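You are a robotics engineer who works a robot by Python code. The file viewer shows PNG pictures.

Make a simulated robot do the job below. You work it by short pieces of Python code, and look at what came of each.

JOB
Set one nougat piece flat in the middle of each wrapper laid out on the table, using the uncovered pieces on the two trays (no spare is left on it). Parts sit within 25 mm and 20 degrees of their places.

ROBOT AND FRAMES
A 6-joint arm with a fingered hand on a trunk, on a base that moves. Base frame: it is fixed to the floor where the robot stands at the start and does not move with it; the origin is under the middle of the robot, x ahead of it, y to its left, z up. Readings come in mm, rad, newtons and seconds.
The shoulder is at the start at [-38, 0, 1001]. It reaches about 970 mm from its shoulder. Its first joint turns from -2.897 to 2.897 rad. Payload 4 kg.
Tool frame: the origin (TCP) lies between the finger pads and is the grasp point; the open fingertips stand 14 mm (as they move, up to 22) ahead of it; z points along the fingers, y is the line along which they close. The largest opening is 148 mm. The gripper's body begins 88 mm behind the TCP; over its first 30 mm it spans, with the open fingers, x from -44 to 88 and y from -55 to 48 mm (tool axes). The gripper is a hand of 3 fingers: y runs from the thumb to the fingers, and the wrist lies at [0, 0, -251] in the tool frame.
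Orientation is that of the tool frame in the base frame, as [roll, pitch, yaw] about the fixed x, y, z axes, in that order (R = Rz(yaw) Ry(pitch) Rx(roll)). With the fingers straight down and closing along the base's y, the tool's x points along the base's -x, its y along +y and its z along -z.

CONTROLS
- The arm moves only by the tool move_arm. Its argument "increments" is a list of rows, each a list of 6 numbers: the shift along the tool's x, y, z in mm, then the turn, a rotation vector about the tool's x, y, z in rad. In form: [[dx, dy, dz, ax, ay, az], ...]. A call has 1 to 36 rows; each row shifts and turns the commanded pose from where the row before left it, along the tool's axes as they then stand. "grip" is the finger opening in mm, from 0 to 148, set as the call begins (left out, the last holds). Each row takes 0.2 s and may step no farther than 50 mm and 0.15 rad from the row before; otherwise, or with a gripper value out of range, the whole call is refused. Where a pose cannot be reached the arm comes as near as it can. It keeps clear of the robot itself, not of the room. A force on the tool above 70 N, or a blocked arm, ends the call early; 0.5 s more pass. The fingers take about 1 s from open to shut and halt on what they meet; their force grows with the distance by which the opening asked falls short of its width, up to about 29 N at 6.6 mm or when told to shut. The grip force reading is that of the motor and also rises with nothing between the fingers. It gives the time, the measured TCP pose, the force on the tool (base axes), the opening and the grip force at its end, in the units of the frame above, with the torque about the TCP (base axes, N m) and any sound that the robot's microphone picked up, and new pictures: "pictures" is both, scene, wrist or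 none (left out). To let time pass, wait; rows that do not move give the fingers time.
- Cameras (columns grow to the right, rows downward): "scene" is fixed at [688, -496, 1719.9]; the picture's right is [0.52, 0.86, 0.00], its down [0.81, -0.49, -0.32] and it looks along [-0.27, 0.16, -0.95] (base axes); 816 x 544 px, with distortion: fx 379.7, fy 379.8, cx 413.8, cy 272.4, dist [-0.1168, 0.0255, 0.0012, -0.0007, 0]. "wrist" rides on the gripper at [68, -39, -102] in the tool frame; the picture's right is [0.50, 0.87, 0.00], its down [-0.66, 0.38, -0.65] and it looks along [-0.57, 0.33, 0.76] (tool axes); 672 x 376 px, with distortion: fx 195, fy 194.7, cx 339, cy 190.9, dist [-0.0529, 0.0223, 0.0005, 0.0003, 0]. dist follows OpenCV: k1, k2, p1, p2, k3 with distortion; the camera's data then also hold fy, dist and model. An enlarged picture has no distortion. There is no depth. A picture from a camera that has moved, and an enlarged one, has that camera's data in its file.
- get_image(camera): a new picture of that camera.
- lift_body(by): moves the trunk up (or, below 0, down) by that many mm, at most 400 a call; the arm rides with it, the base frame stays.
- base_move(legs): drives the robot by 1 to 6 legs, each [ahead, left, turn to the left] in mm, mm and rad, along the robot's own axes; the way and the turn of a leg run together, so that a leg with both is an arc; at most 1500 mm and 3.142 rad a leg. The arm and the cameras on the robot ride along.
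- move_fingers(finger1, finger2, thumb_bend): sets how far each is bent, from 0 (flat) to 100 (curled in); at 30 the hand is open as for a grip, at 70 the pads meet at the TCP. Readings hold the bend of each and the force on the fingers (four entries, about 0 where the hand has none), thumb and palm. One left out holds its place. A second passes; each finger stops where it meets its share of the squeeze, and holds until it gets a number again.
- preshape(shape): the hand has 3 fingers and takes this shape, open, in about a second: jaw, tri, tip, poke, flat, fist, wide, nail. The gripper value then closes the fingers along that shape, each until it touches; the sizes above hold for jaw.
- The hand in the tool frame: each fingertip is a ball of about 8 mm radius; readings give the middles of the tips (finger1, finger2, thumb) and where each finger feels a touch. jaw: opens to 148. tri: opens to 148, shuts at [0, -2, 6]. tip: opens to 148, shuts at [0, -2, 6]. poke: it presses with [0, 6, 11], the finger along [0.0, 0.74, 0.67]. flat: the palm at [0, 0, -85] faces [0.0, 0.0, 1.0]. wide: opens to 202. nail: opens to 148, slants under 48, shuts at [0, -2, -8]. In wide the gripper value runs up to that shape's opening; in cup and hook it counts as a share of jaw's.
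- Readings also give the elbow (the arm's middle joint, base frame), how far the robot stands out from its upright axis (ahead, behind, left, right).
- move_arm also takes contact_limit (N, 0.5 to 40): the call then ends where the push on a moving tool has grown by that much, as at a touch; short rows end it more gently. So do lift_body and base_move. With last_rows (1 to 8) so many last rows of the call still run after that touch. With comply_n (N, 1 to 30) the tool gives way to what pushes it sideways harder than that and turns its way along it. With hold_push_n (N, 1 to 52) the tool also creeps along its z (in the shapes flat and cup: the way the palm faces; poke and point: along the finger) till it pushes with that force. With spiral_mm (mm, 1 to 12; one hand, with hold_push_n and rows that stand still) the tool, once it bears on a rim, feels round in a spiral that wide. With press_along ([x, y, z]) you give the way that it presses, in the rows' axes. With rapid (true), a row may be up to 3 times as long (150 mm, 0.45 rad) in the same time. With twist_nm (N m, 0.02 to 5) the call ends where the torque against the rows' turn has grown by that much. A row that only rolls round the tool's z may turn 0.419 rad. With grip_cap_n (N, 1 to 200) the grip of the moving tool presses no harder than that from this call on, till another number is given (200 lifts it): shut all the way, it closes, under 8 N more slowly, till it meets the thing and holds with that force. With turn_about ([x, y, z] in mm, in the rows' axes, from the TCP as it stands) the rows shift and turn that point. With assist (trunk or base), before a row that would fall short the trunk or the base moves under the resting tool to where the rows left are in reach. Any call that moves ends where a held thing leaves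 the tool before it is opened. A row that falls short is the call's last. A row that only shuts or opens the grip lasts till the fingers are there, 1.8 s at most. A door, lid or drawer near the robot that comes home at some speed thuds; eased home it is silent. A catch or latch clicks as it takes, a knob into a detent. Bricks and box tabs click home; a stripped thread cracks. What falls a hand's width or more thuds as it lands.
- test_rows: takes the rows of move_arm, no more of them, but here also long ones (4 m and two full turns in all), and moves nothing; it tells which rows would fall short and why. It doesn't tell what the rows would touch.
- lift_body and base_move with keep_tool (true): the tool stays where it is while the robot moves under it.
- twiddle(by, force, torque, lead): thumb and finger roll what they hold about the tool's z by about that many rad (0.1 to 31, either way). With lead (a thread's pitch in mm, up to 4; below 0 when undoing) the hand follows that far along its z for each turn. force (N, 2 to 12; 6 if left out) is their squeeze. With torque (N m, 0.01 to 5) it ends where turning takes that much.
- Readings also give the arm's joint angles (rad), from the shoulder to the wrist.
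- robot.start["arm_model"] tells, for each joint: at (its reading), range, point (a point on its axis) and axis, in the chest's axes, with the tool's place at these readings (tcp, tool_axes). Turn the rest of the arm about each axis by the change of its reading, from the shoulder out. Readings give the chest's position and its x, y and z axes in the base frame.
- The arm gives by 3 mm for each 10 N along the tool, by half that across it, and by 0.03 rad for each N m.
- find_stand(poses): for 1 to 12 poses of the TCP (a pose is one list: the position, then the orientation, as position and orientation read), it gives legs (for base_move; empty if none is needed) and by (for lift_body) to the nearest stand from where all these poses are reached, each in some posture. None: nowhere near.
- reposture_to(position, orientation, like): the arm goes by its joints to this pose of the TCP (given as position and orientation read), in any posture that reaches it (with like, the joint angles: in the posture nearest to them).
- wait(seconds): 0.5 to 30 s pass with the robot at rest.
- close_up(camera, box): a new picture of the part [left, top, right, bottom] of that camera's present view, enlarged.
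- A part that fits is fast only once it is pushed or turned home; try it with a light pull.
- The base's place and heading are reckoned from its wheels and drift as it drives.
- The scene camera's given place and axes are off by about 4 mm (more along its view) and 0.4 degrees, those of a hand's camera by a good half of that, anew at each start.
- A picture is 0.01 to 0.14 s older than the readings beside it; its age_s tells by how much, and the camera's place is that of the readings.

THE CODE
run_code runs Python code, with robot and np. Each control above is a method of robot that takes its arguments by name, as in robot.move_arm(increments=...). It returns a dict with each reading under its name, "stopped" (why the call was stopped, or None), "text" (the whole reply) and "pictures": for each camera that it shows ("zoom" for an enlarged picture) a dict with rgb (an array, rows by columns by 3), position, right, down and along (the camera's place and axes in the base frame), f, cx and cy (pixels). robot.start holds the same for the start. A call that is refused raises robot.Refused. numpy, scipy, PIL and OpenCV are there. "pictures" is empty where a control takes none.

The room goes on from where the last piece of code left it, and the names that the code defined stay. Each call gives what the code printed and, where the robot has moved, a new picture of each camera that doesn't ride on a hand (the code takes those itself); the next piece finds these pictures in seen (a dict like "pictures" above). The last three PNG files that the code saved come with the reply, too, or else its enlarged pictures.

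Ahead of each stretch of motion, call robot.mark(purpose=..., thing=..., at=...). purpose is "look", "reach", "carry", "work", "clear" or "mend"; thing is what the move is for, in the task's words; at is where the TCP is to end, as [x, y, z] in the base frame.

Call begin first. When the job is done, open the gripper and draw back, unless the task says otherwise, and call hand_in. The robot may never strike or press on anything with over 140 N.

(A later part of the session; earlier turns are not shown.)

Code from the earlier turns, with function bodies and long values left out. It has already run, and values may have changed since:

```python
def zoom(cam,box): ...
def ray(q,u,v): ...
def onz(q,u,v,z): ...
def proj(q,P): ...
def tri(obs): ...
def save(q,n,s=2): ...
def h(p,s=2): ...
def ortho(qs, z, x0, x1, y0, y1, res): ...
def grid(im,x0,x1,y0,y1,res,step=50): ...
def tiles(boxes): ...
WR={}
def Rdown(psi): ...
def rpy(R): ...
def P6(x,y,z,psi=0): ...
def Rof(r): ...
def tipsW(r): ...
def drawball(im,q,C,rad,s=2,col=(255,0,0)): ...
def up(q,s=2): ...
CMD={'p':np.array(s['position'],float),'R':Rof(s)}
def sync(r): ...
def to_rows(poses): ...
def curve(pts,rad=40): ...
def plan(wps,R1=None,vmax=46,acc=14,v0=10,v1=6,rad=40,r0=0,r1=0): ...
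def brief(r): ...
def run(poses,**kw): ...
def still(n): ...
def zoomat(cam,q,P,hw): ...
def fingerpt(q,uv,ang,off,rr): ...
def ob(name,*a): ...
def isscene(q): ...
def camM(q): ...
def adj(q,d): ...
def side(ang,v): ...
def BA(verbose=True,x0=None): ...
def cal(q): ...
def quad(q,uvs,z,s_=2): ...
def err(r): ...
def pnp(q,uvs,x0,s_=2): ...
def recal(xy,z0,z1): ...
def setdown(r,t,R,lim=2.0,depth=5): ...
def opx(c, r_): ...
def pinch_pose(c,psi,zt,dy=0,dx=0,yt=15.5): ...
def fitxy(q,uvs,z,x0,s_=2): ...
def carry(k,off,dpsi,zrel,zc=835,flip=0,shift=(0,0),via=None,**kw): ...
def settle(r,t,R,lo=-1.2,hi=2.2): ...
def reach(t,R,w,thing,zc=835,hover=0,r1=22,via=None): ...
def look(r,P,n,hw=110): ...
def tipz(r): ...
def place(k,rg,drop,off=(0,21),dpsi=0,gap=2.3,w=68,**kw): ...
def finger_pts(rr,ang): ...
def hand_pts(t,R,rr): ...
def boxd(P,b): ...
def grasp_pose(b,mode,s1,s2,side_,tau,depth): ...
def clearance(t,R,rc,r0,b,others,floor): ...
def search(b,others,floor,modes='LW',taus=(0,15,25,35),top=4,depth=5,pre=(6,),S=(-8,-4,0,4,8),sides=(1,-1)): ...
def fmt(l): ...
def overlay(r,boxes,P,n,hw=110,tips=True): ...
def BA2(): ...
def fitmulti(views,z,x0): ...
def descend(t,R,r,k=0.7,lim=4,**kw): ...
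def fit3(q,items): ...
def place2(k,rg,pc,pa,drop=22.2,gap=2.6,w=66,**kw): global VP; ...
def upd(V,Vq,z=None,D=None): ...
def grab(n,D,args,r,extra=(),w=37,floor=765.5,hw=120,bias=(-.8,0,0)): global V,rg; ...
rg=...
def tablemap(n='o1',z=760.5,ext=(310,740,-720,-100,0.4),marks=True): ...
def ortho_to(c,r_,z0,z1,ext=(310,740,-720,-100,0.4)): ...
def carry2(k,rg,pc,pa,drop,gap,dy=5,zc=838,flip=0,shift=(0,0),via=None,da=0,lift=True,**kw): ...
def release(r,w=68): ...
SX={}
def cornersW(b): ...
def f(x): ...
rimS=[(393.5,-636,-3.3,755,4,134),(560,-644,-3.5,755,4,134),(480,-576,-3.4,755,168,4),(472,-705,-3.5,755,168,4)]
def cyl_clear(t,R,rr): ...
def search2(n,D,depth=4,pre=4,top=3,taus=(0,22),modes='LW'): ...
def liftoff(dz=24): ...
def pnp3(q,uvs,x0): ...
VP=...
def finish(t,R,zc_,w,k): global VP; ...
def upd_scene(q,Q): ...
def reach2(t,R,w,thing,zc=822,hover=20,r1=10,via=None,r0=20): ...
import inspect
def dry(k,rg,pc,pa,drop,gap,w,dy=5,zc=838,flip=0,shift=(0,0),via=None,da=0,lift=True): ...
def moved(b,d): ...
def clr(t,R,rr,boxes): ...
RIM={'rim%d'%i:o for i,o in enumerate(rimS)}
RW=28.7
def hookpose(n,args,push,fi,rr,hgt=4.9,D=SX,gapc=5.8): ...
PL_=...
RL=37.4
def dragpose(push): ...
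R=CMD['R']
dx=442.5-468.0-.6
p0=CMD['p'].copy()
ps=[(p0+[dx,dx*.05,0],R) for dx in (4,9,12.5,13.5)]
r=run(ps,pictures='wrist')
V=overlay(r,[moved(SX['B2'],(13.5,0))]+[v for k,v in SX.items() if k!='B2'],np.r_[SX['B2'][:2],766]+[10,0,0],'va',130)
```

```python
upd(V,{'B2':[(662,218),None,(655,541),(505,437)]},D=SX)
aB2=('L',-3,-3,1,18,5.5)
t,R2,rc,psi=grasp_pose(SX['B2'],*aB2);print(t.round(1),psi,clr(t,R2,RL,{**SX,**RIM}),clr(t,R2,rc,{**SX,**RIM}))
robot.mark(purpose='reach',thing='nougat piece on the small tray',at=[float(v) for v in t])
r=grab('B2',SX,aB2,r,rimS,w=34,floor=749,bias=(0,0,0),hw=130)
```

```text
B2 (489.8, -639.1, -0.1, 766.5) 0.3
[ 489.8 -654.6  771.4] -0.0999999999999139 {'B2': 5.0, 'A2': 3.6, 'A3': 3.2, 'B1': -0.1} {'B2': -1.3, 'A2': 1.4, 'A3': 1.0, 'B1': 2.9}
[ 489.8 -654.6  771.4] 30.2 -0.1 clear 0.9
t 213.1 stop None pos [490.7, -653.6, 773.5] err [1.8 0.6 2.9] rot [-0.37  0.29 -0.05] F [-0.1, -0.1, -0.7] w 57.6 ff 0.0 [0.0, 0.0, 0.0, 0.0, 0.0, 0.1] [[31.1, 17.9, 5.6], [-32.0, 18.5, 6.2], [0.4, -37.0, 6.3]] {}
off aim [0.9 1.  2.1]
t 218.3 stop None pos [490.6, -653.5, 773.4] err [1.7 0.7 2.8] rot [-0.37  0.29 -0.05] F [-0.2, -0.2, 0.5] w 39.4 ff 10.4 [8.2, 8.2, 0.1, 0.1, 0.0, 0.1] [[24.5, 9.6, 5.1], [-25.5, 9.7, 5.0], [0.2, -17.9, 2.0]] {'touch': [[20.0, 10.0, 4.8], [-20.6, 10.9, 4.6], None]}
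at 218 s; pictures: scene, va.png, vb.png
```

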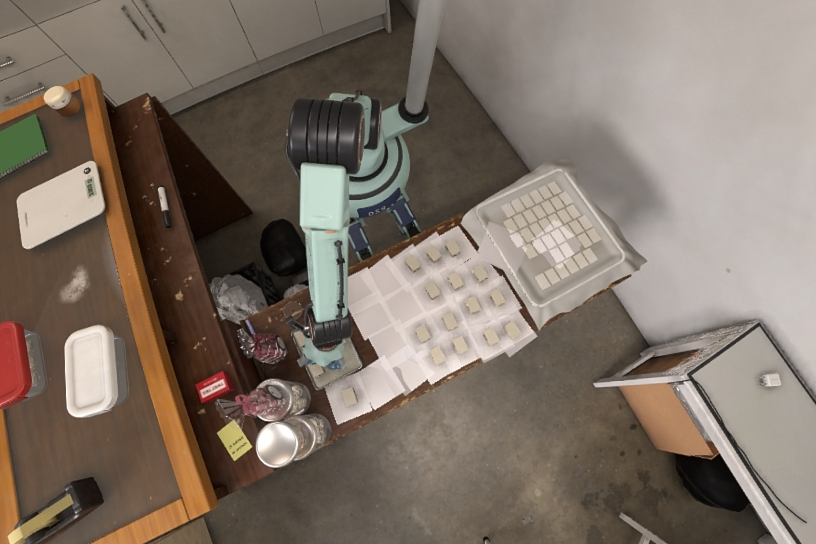

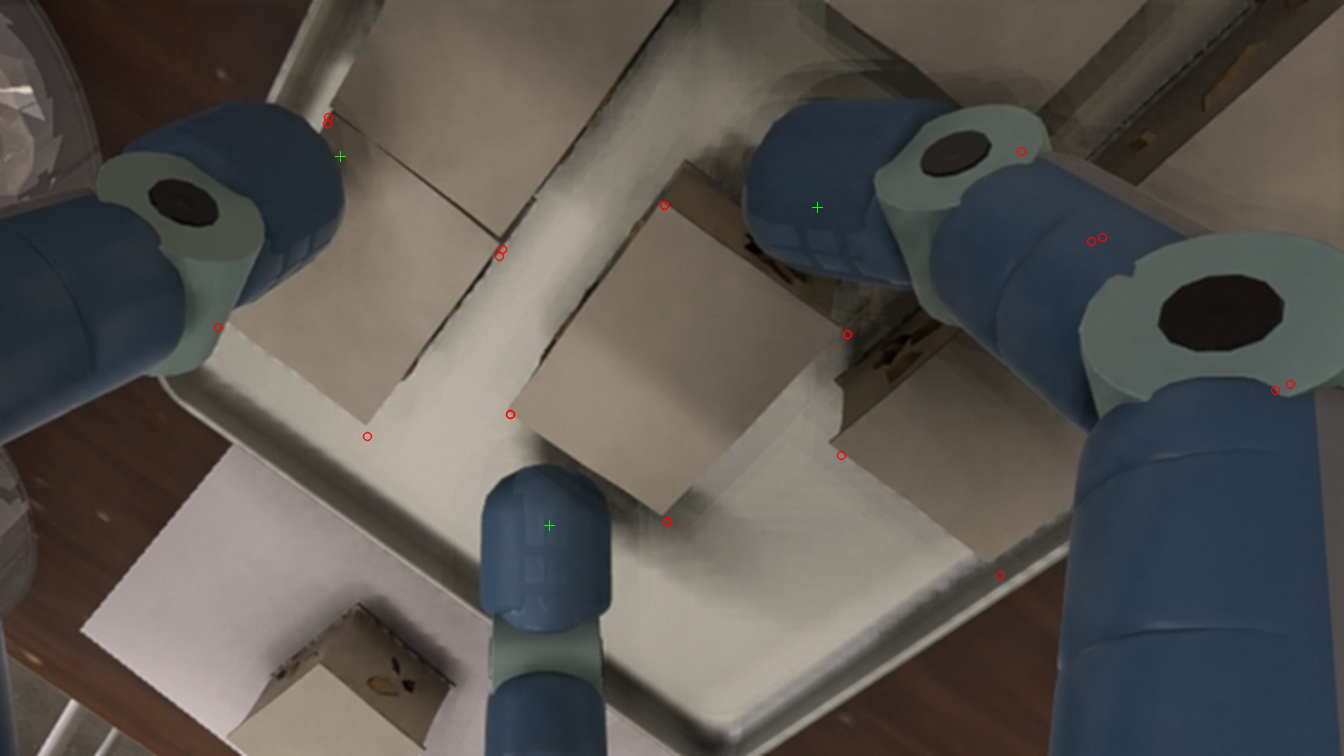

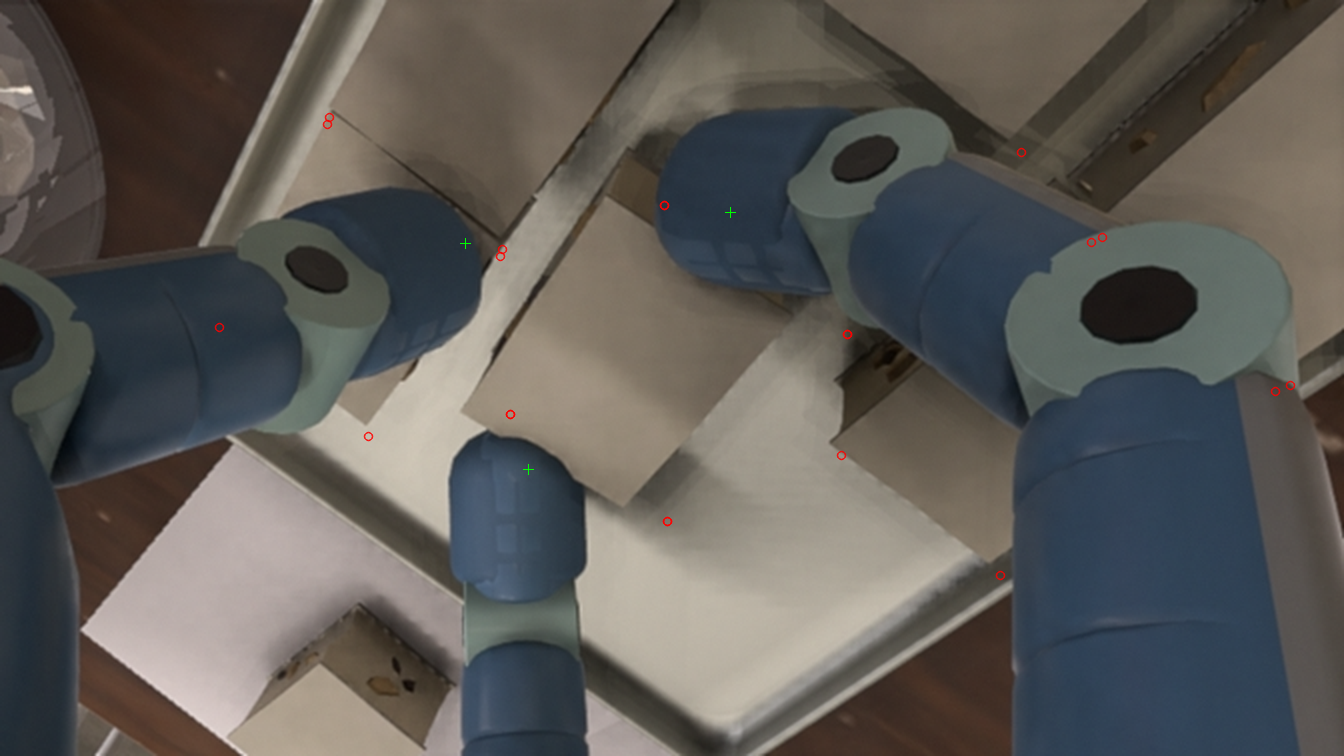

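```python
uv=[(608,197),(793,317),(623,507),(461,411)]
for z in (766.5,768,769.5): print(z,fitxy(V,uv,z,SX['B2'][:3]))
x,e=fitxy(V,uv,768,SX['B2'][:3])
src=inspect.getsource(carry2).replace('t+[0,0,1.5]','t+[0,0,0.2]');exec(src)
t,R=dry('42',rg,x[:2],x[2],5.4,2.6,66,zc=812)
print(clr(t,R,42,{**PL_,**RIM}),tipsW(rg).round(1))
```

```text
766.5 (array([ 492.9, -645.4,    1.1]), np.float64(1.1))
768 (array([ 492. , -645.6,    1.1]), np.float64(0.9))
769.5 (array([ 491.1, -645.8,    1.1]), np.float64(0.9))
[ 615.5 -571.8  770.6] 9 room [37, 37, 40, 53, 78, 89, 96, 97, 97] open 92 every row is in reach
fingertips at the last pose, as now be
{} [[ 466.1 -645.9  765.7]
 [ 516.1 -645.9  765.5]
 [ 490.4 -671.1  777.1]]
at 218 s; pictures: scene
```

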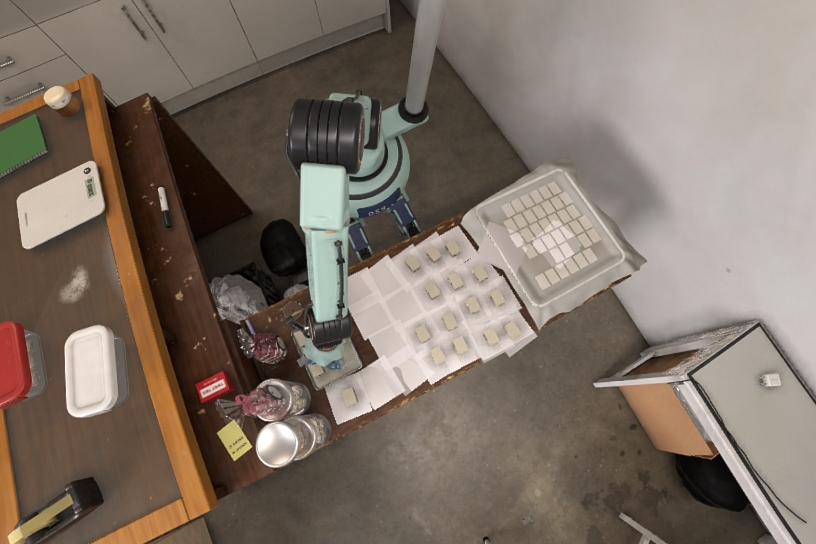

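```python
SX.pop('B2')
r=place2('42',rg,x[:2]+[-.5,0],x[2],drop=5.4,gap=2.4,w=66,zc=814)
```

```text
t 220.4 stop None pos [615.7, -572.7, 769.2] err [-0.3 -0.9 -1.4] rot [-0.14  0.29 -0.24] F [0.0, -0.1, 0.0] w 39.5 ff 10.1 [8.2, 8.3, 0.1, 0.0, 0.0, 0.1] [[24.5, 9.6, 5.1], [-25.5, 9.7, 5.0], [0.2, -17.9, 2.0]] {'touch': [[19.9, 10.3, 4.8], [-20.7, 9.1, 4.8], None]}
aim [ 616.  -571.8  770.4]
over -1.2
t 221.4 stop None pos [615.7, -572.7, 769.7] err [-0.3 -0.9 -0.9] rot [-0.14  0.17 -0.24] F [-0.5, 0.3, 1.2] w 66.6 ff 0.0 [0.0, 0.0, 0.1, 0.0, 0.1, 0.0] [[35.8, 20.7, 6.3], [-36.0, 20.7, 6.4], [-0.4, -40.9, 6.3]] {}
at 222 s; pictures: scene, va.png, vb.png
```

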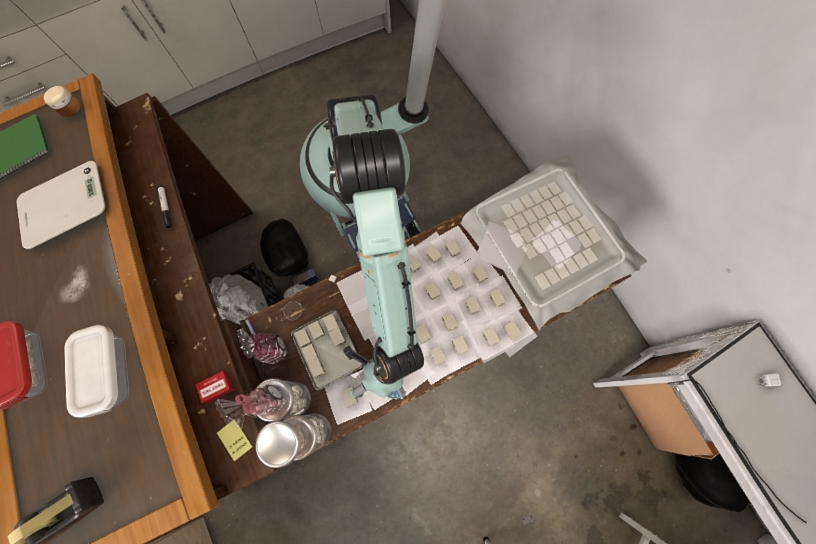

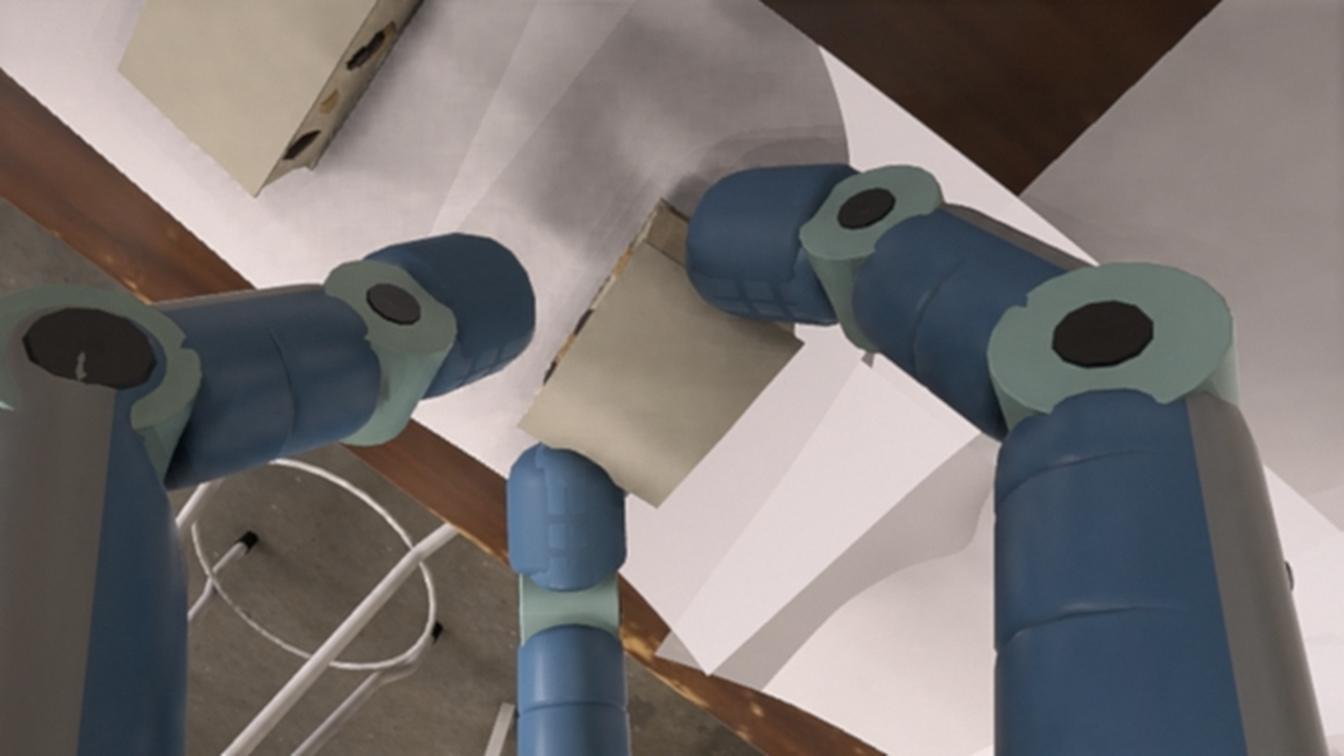

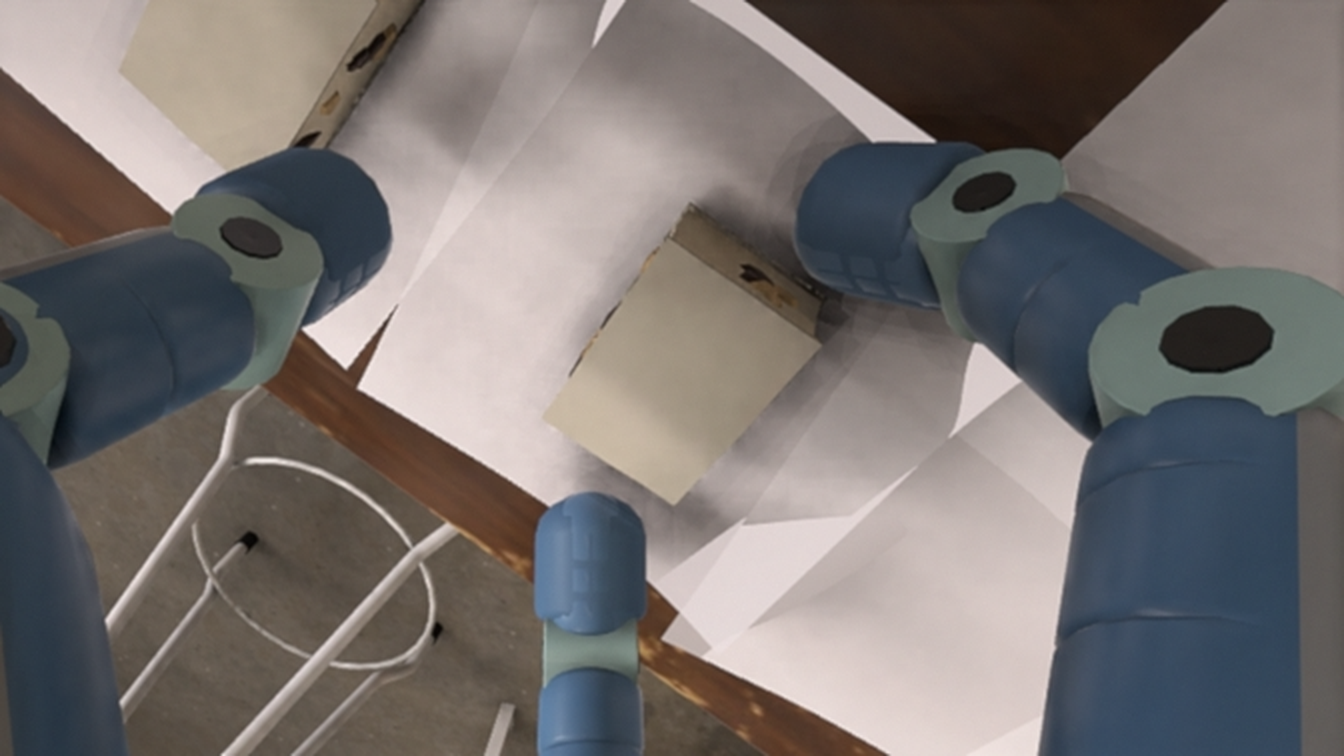

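```python
print(fitxy(VP,[(669,238),(820,342),(676,505),(542,417)],760,(616,-559,0)),WR['42'][:2])
PL_['p42']=(617,-559,1,760)
CMD['p']=CMD['p']+[0,-.6,-1.8]
aB1=('L',-3,-3,1,17,4)
t,R,rc,psi=grasp_pose(SX['B1'],*aB1);print(t.round(1),psi,clr(t,R,RL,{**SX,**RIM}),clr(t,R,rc,{**SX,**RIM}))
r=reach2(t,R,58,'nougat piece on the small tray',zc=815,hover=20)
V=overlay(r,[SX['B1']]+list(SX.values()),np.r_[SX['B1'][:2],766],'va',130)
```

```text
(array([ 617.2, -558.2,    0.9]), np.float64(0.4)) (array([ 616.81904598, -559.13956778]), np.float64(1.650785199683476))
[ 421.8 -654.5  772.7] -1.0999999999999184 {'B1': 5.0, 'A1': 3.9, 'rim0': -0.8} {'B1': -1.3, 'A1': 1.7, 'rim0': 0.0}
least room to the jars and bag 20.9 10
t 224.0 stop None pos [422.4, -653.2, 794.3] err [0.6 1.3 1.6] rot [-0.45  0.18 -0.02] F [-0.4, 0.4, 0.0] w 57.1 ff 0.0 [0.0, 0.1, 0.0, 0.0, 0.0, 0.0] [[32.7, 18.0, 5.8], [-31.5, 18.0, 6.4], [-0.2, -37.0, 5.5]] {}
aim [ 421.8 -654.5  772.7]
at 224 s; pictures: scene, va.png
```

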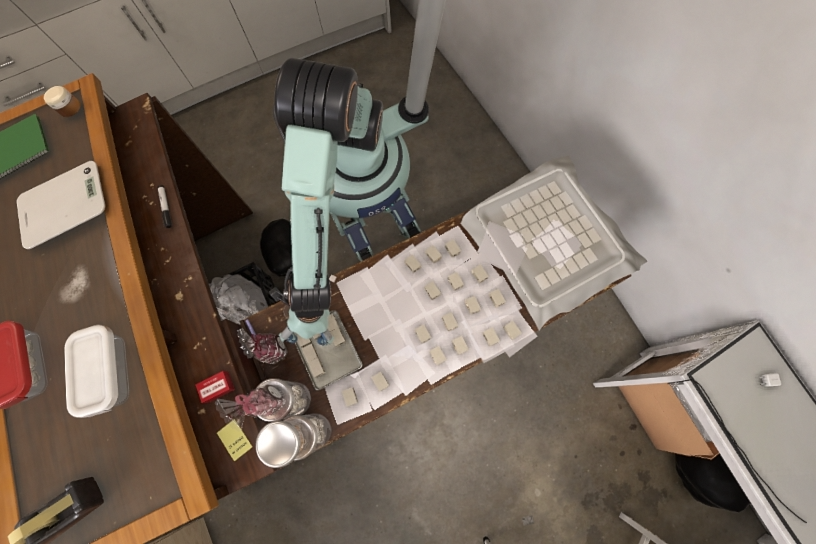

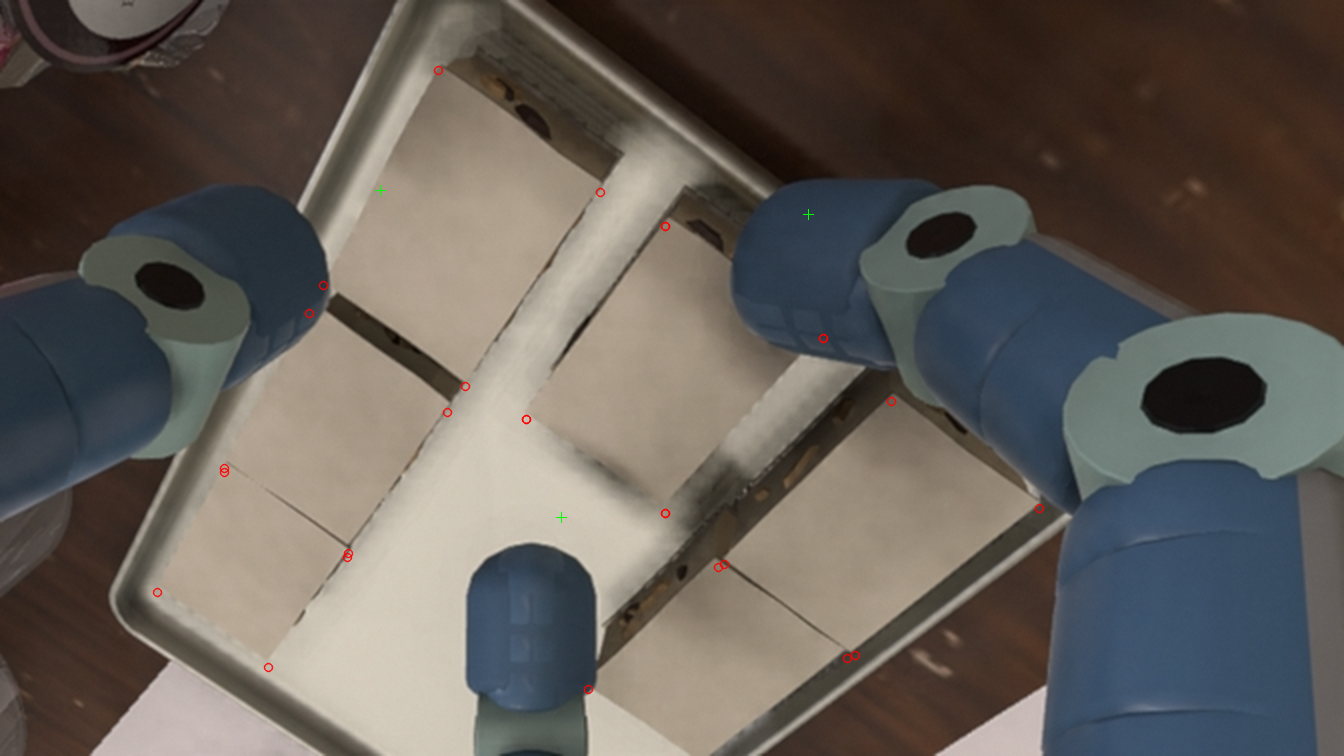

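```python
upd(V,{'B1':[(670,217),None,(665,505),(527,411)]},D=SX)
r=grab('B1',SX,aB1,r,rimS,w=34,floor=749,bias=(0,0,0),hw=130)
```

```text
B1 (420.8, -639.3, -1.9, 766.5) 0.2
[ 420.3 -655.   772.7] 30.2 -1.9 clear -0.7
t 225.6 stop None pos [421.5, -655.5, 772.3] err [1.6 0.4 0.8] rot [-0.39  0.24 -0.25] F [-1.1, 0.0, -0.5] w 57.0 ff 0.1 [0.0, 0.0, 0.1, 0.0, 0.0, 0.0] [[33.1, 18.5, 6.5], [-31.5, 18.0, 6.4], [-0.2, -37.0, 5.5]] {}
off aim [ 1.2 -0.5 -0.4]
t 230.8 stop None pos [421.5, -655.6, 772.4] err [1.6 0.3 0.9] rot [-0.39  0.19 -0.25] F [-0.6, 0.0, -0.8] w 40.7 ff 9.2 [7.8, 7.8, 0.0, 0.0, 0.0, 0.0] [[26.2, 9.9, 5.5], [-23.9, 8.9, 5.2], [0.9, -20.0, 2.1]] {'touch': [[21.1, 9.5, 4.6], [-19.4, 9.1, 4.8], None]}
at 231 s; pictures: scene, va.png, vb.png
```

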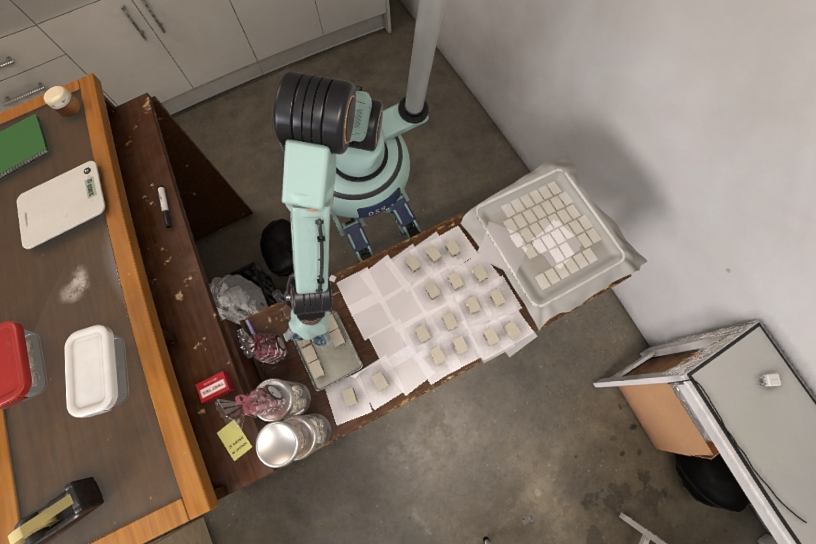

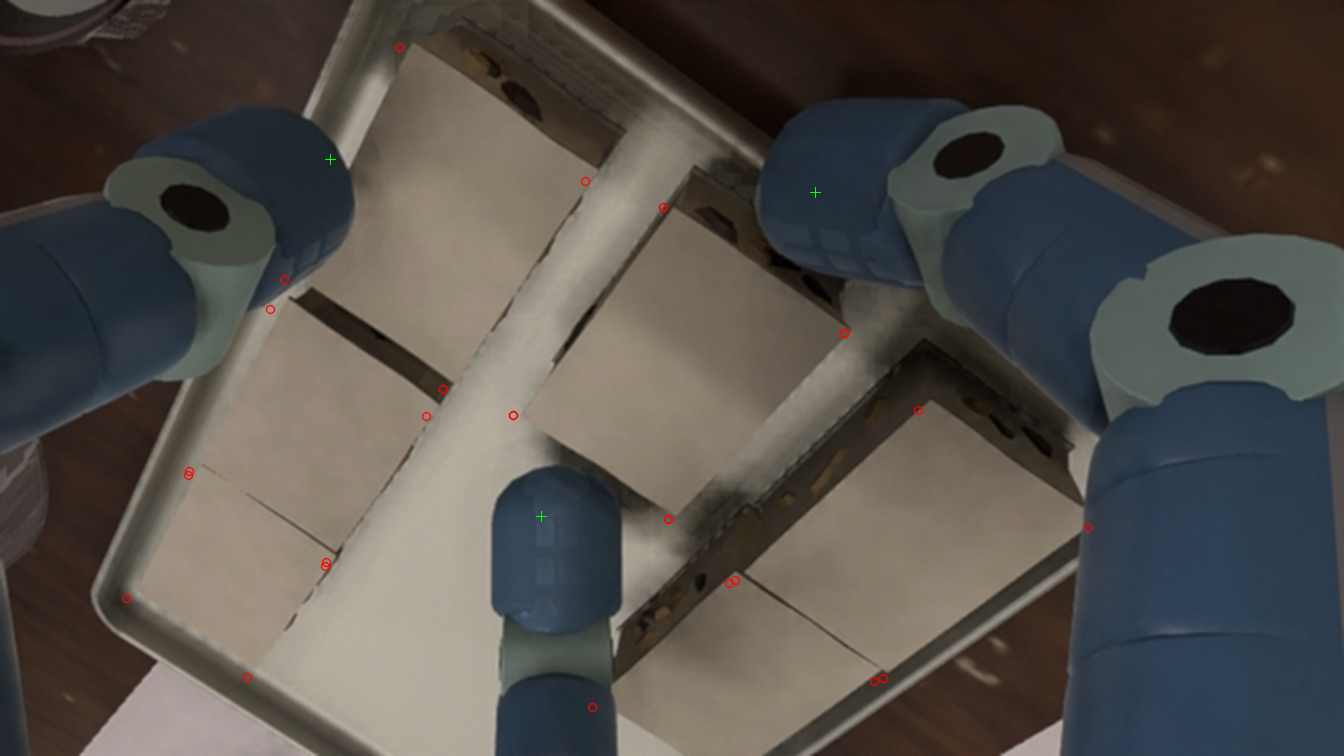

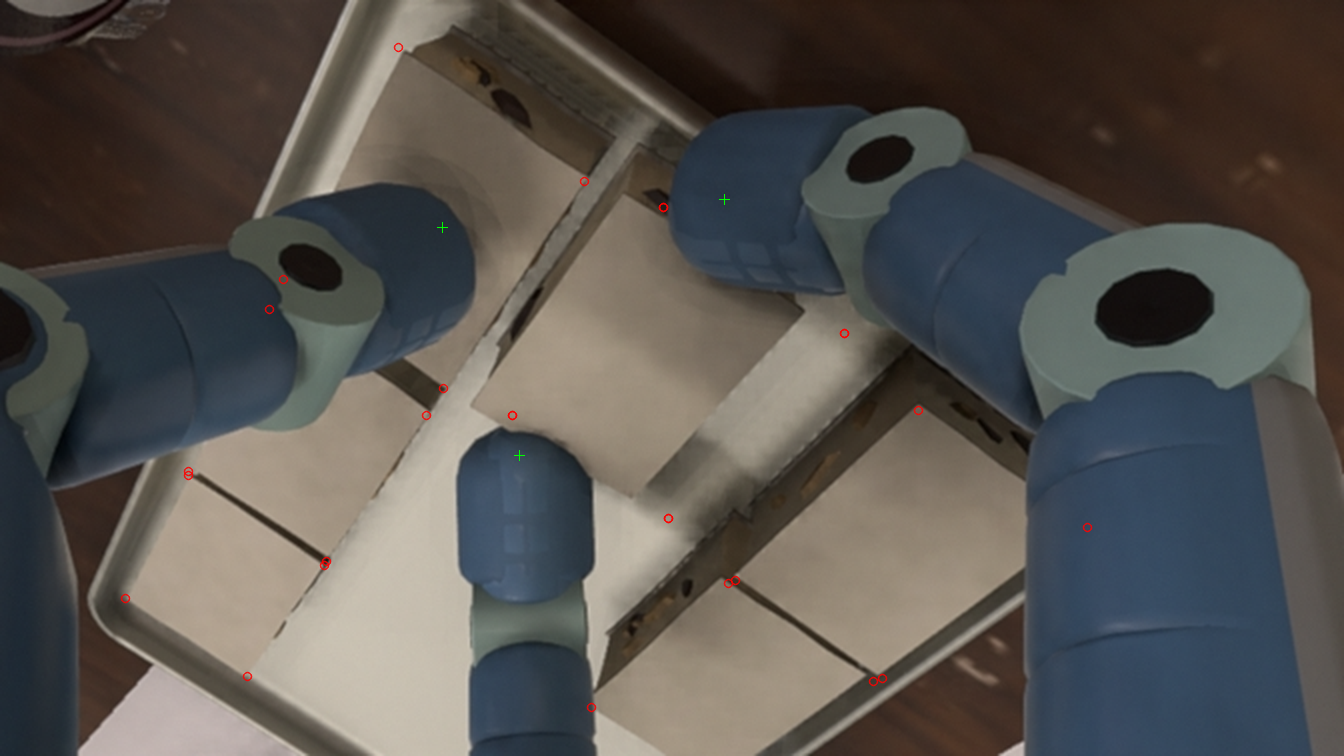

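```python
uv=[(623,193),(804,311),(633,498),(471,405)]
x,e=fitxy(V,uv,768,SX['B1'][:3]);print(x,e)
t,R=dry('12',rg,x[:2],x[2],5.4,2.4,66,zc=816)
cl=clr(t,R,42,{**PL_,**RIM});print(cl,tipsW(rg).round(1));assert not cl and e<1.5
SX.pop('B1')
r=place2('12',rg,x[:2],x[2],drop=5.4,gap=2.4,w=66,zc=818)
```

```text
[ 421.  -645.1   -1.3] 1.0
[ 392.2 -430.1  769.4] 11 room [22, 24, 45, 78, 119, 160, 199, 229, 245, 246, 246] open 241 every row is in reach
fingertips at the last pose, as now be
{} [[ 395.6 -646.8  764.3]
 [ 445.6 -649.6  764.7]
 [ 419.9 -675.3  776.4]]
t 235.5 stop None pos [393.8, -429.3, 770.4] err [1.6 0.8 0.8] rot [-0.25  0.38 -0.41] F [0.2, -0.3, -0.1] w 40.6 ff 10.2 [7.6, 7.8, 0.0, 0.0, 0.0, 0.1] [[26.2, 9.9, 5.5], [-23.9, 8.9, 5.2], [0.9, -20.0, 2.1]] {'touch': [[20.9, 10.0, 5.1], [-19.6, 9.1, 6.2], None]}
aim [ 392.2 -430.1  769.4]
over 1.0
t 236.6 stop None pos [394.0, -429.3, 770.9] err [1.8 0.8 1.3] rot [-0.19  0.27 -0.3 ] F [-0.2, -0.2, -0.8] w 65.5 ff 0.1 [0.0, 0.1, 0.0, 0.0, 0.0, 0.0] [[36.3, 20.0, 5.7], [-36.2, 20.3, 5.8], [0.3, -40.2, 5.8]] {}
at 237 s; pictures: scene, va.png, vb.png
```

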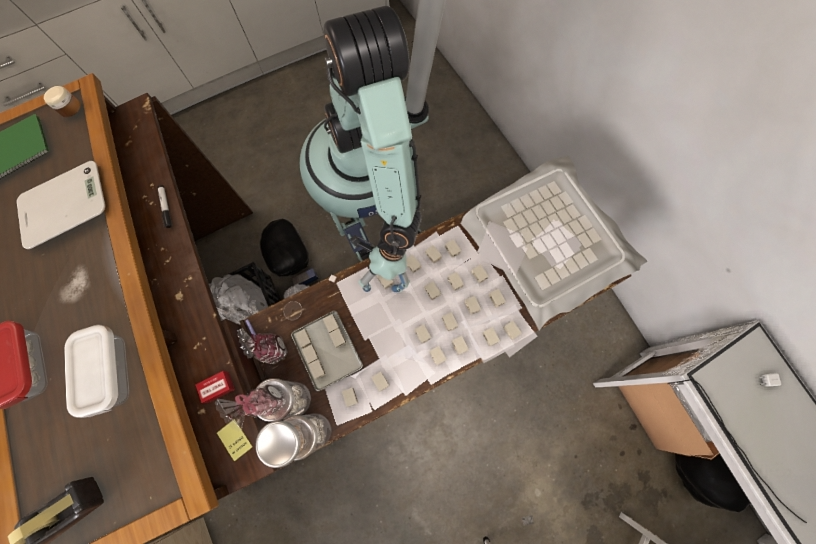

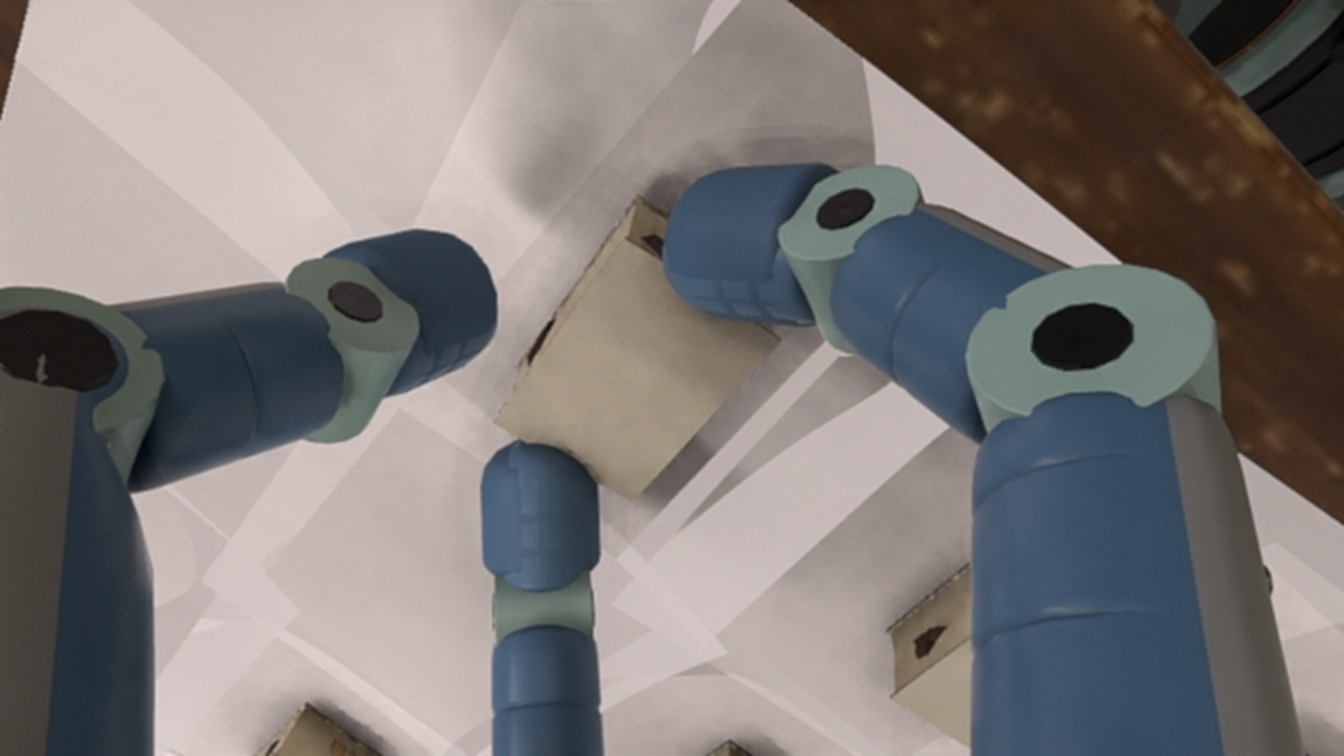

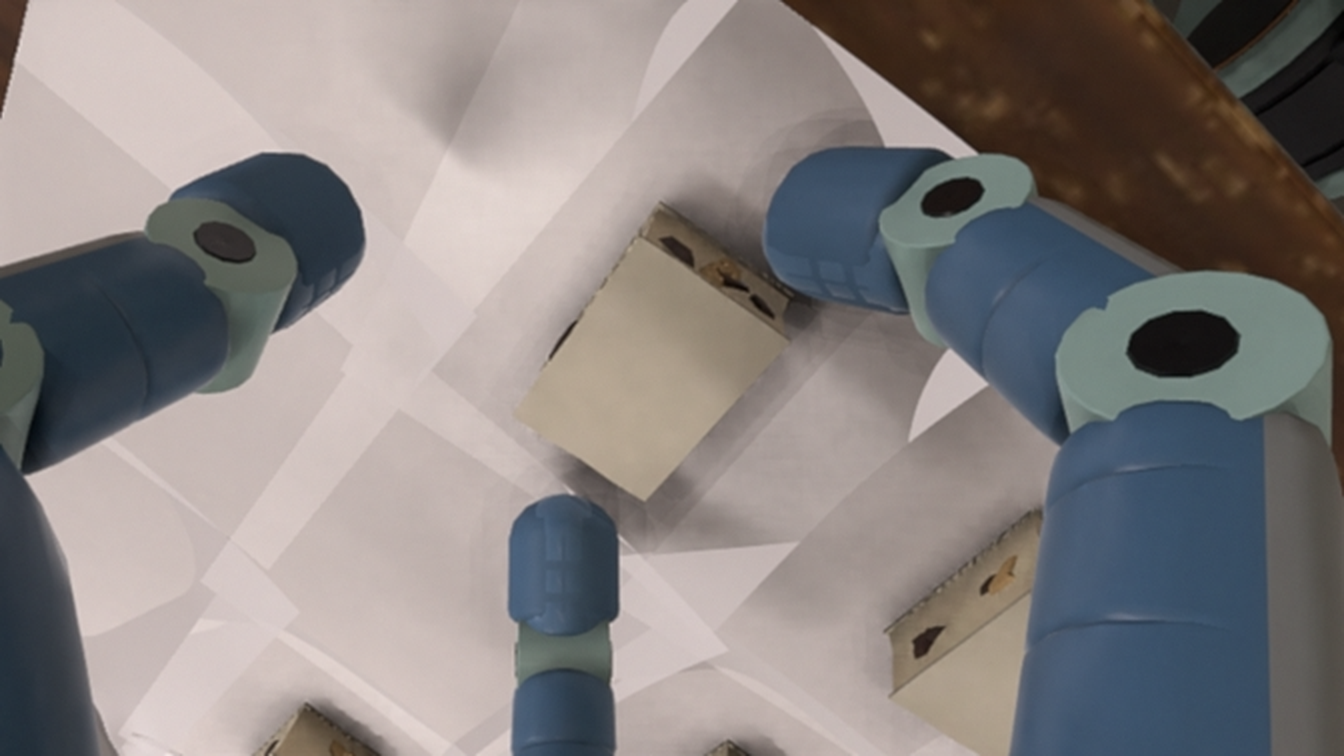

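```python
x,e=fitxy(VP,[(639,235),(790,339),(646,501),(514,413)],760,(390,-415,5));print(x,e,WR['12'][:2]);PL_['p12']=(*x,760)
q=zoom('scene',[285,305,375,395]);save(q,'va')
```

```text
[ 393.  -417.7    4.7] 0.4 (array([ 390.11445156, -415.00987739]), np.float64(5.287837033533847))
at 237 s; pictures: va.png
```

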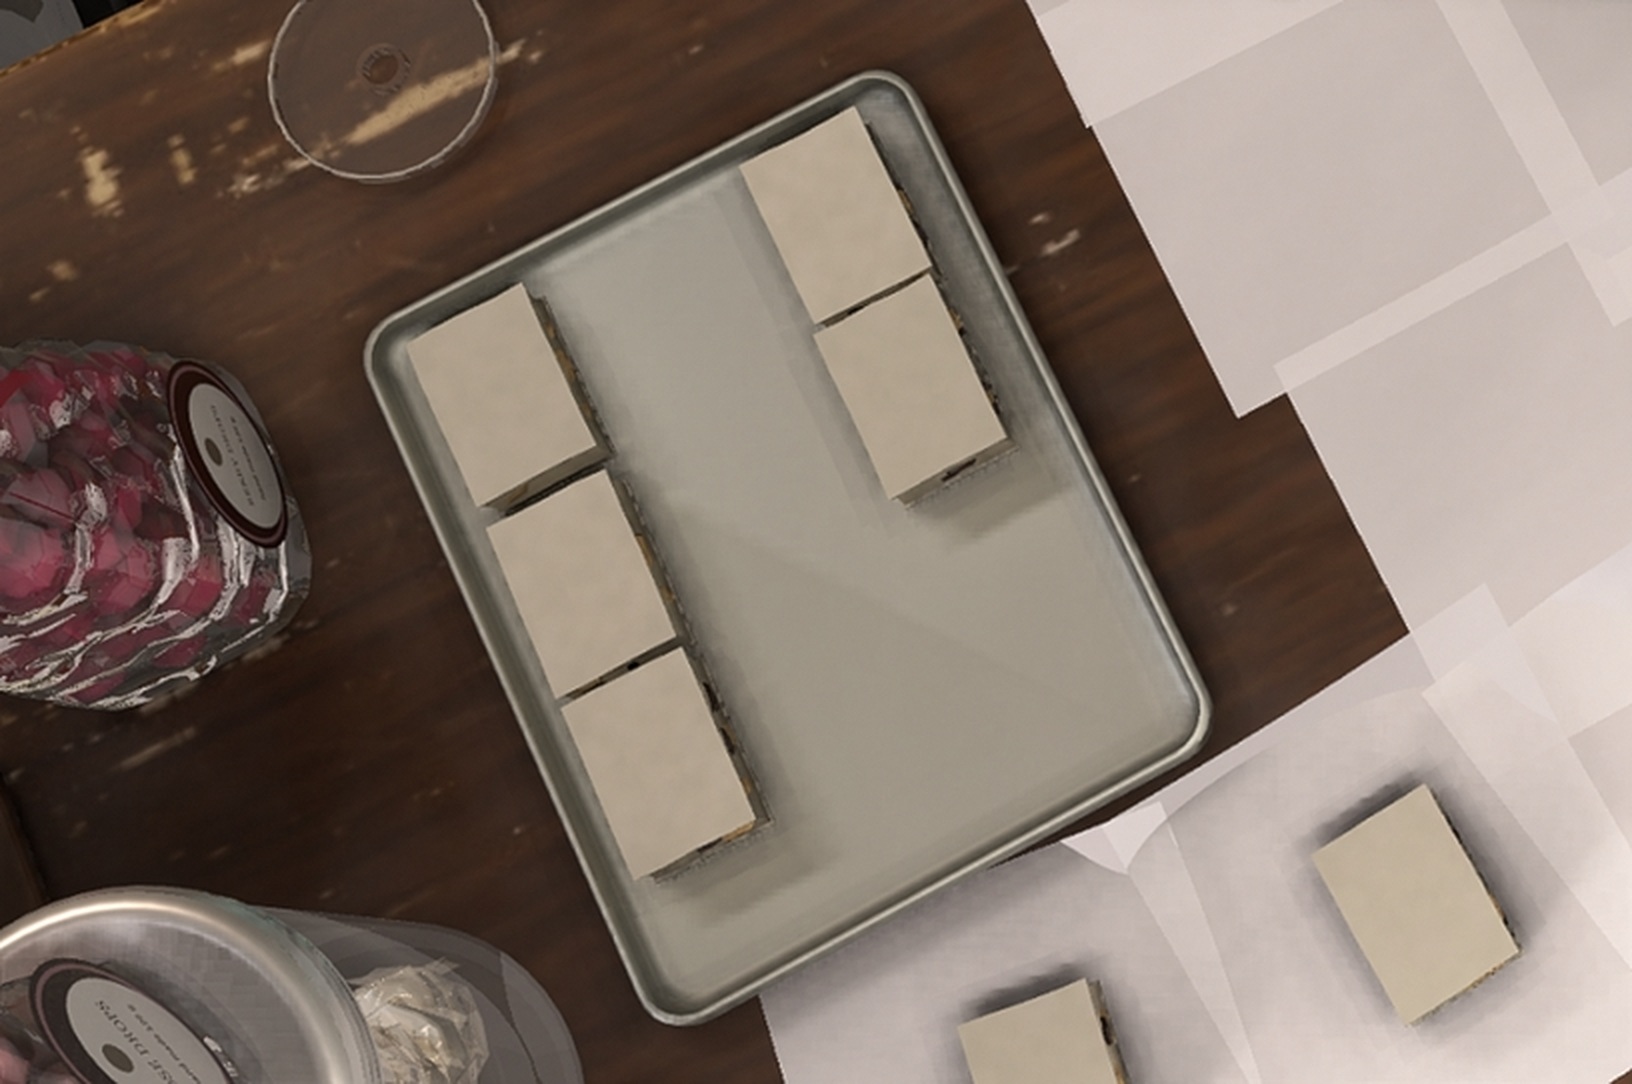

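```python
SOFF=np.array([.8,-1.5,0])
upd_scene(q,{'A1':[(407,344),(523,285),(596,445),(479,507)],'A2':[(487,528),(606,470),(678,637),(559,699)],'A3':[(560,708),(681,648),(757,818),(636,880)],
'C1':[(740,167),(856,106),(931,265),(816,325)],'C2':[(814,334),(929,275),(1007,436),(891,498)]})
rimS=[(b[0]+1.2,b[1]-.5)+tuple(b[2:]) for b in rimS];RIM={'rim%d'%i:o for i,o in enumerate(rimS)}
for tau in (8,12,16):
    t,R,rc,psi=grasp_pose(SX['C1'],'W',2,2,-1,tau,3);print(tau,t.round(1),psi,clr(t,R,RW,{**SX,**RIM}),clr(t,R,rc,{**SX,**RIM}),round(cyl_clear(t,R,RW)))
res=[]
D={k:v for k,v in {**SX,**RIM}.items() if k not in('C1','A2')}
for s1 in (-8,-4,0,4,8):
  for s2 in (-8,-4,0,4,8):
    for tau in (18,21,24):
      for sd in (-1,1):
        if abs(s1-s2)>8 or abs(s1+s2)>8: continue
        t,R,rc,psi=grasp_pose(SX['A2'],'W',s1,s2,sd,tau,3.5)
        m=min(min(clr(t,R,rr,D).values(),default=6) for rr in (RW,rc));cc=cyl_clear(t,R,RW)
        res.append((round(cc,1),m,s1,s2,sd,tau,round(psi),clr(t,R,rc,D)))
for a in sorted(res,key=lambda a:-a[0])[:14]: print(a)
```

```text
A1 [ 423.1 -677.1   -2.3  766.5] 0.3
A2 [ 468.1 -679.5   -3.4  766.5] 0.4
A3 [ 509.9 -682.    -2.9  766.5] 0.4
C1 [ 425.4 -597.5   -2.3  766.5] 0.3
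C2 [ 466.7 -600.5   -2.4  766.5] 0.3
8 [ 416.6 -597.1  771.1] -92.3 {'C1': 3.5, 'rim2': 0.6} {'C1': -1.0, 'rim2': 1.2} 77
12 [ 417.2 -597.2  771.8] -92.3 {'C1': 3.5, 'rim2': 0.5} {'C1': -1.0, 'rim2': 1.2} 78
16 [ 417.8 -597.2  772.5] -92.3 {'C1': 3.5, 'rim2': 0.3} {'C1': -1.0, 'rim2': 1.2} 79
(np.float64(4.9), -0.4, 0, -8, -1, 21, -82, {'A1': 1.9, 'rim3': 1.2})
(np.float64(4.5), -0.2, 0, -8, -1, 18, -82, {'A1': 0.1, 'rim3': 1.2})
(np.float64(3.8), -0.5, 0, -8, -1, 24, -82, {'A1': 3.6, 'rim3': 1.2})
(np.float64(3.8), -0.2, 0, 8, 1, 18, 75, {'A3': 0.1, 'rim3': 1.2})
(np.float64(3.4), -0.2, 4, -4, -1, 18, -82, {'A1': 0.1, 'rim3': 1.2})
(np.float64(2.3), -0.4, 4, -4, -1, 21, -82, {'A1': 1.9, 'rim3': 1.2})
(np.float64(1.4), -0.5, 4, -4, -1, 24, -82, {'A1': 3.6, 'rim3': 1.2})
(np.float64(0.9), -0.2, 8, 0, -1, 18, -82, {'A3': 5.1, 'A1': 0.1, 'rim3': 1.2})
(np.float64(0.6), -0.4, 0, 4, 1, 21, 81, {'A3': 1.7, 'rim3': 1.2})
(np.float64(0.1), -0.2, -4, 4, 1, 18, 75, {'A3': 0.1, 'rim3': 1.1})
(np.float64(-0.0), -0.3, 0, 4, 1, 18, 81, {'A3': -0.1, 'rim3': 1.2})
(np.float64(-0.1), -0.4, 8, 0, -1, 21, -82, {'A3': 4.9, 'A1': 1.9, 'rim3': 1.2})
(np.float64(-0.4), -0.3, -4, 0, 1, 18, 81, {'A3': -0.1, 'rim3': 1.1})
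(np.float64(-0.6), -0.6, 4, 4, 1, 24, 87, {'A3': 3.3, 'rim3': 1.2})
at 237 s; pictures: none, as the robot has not moved
```

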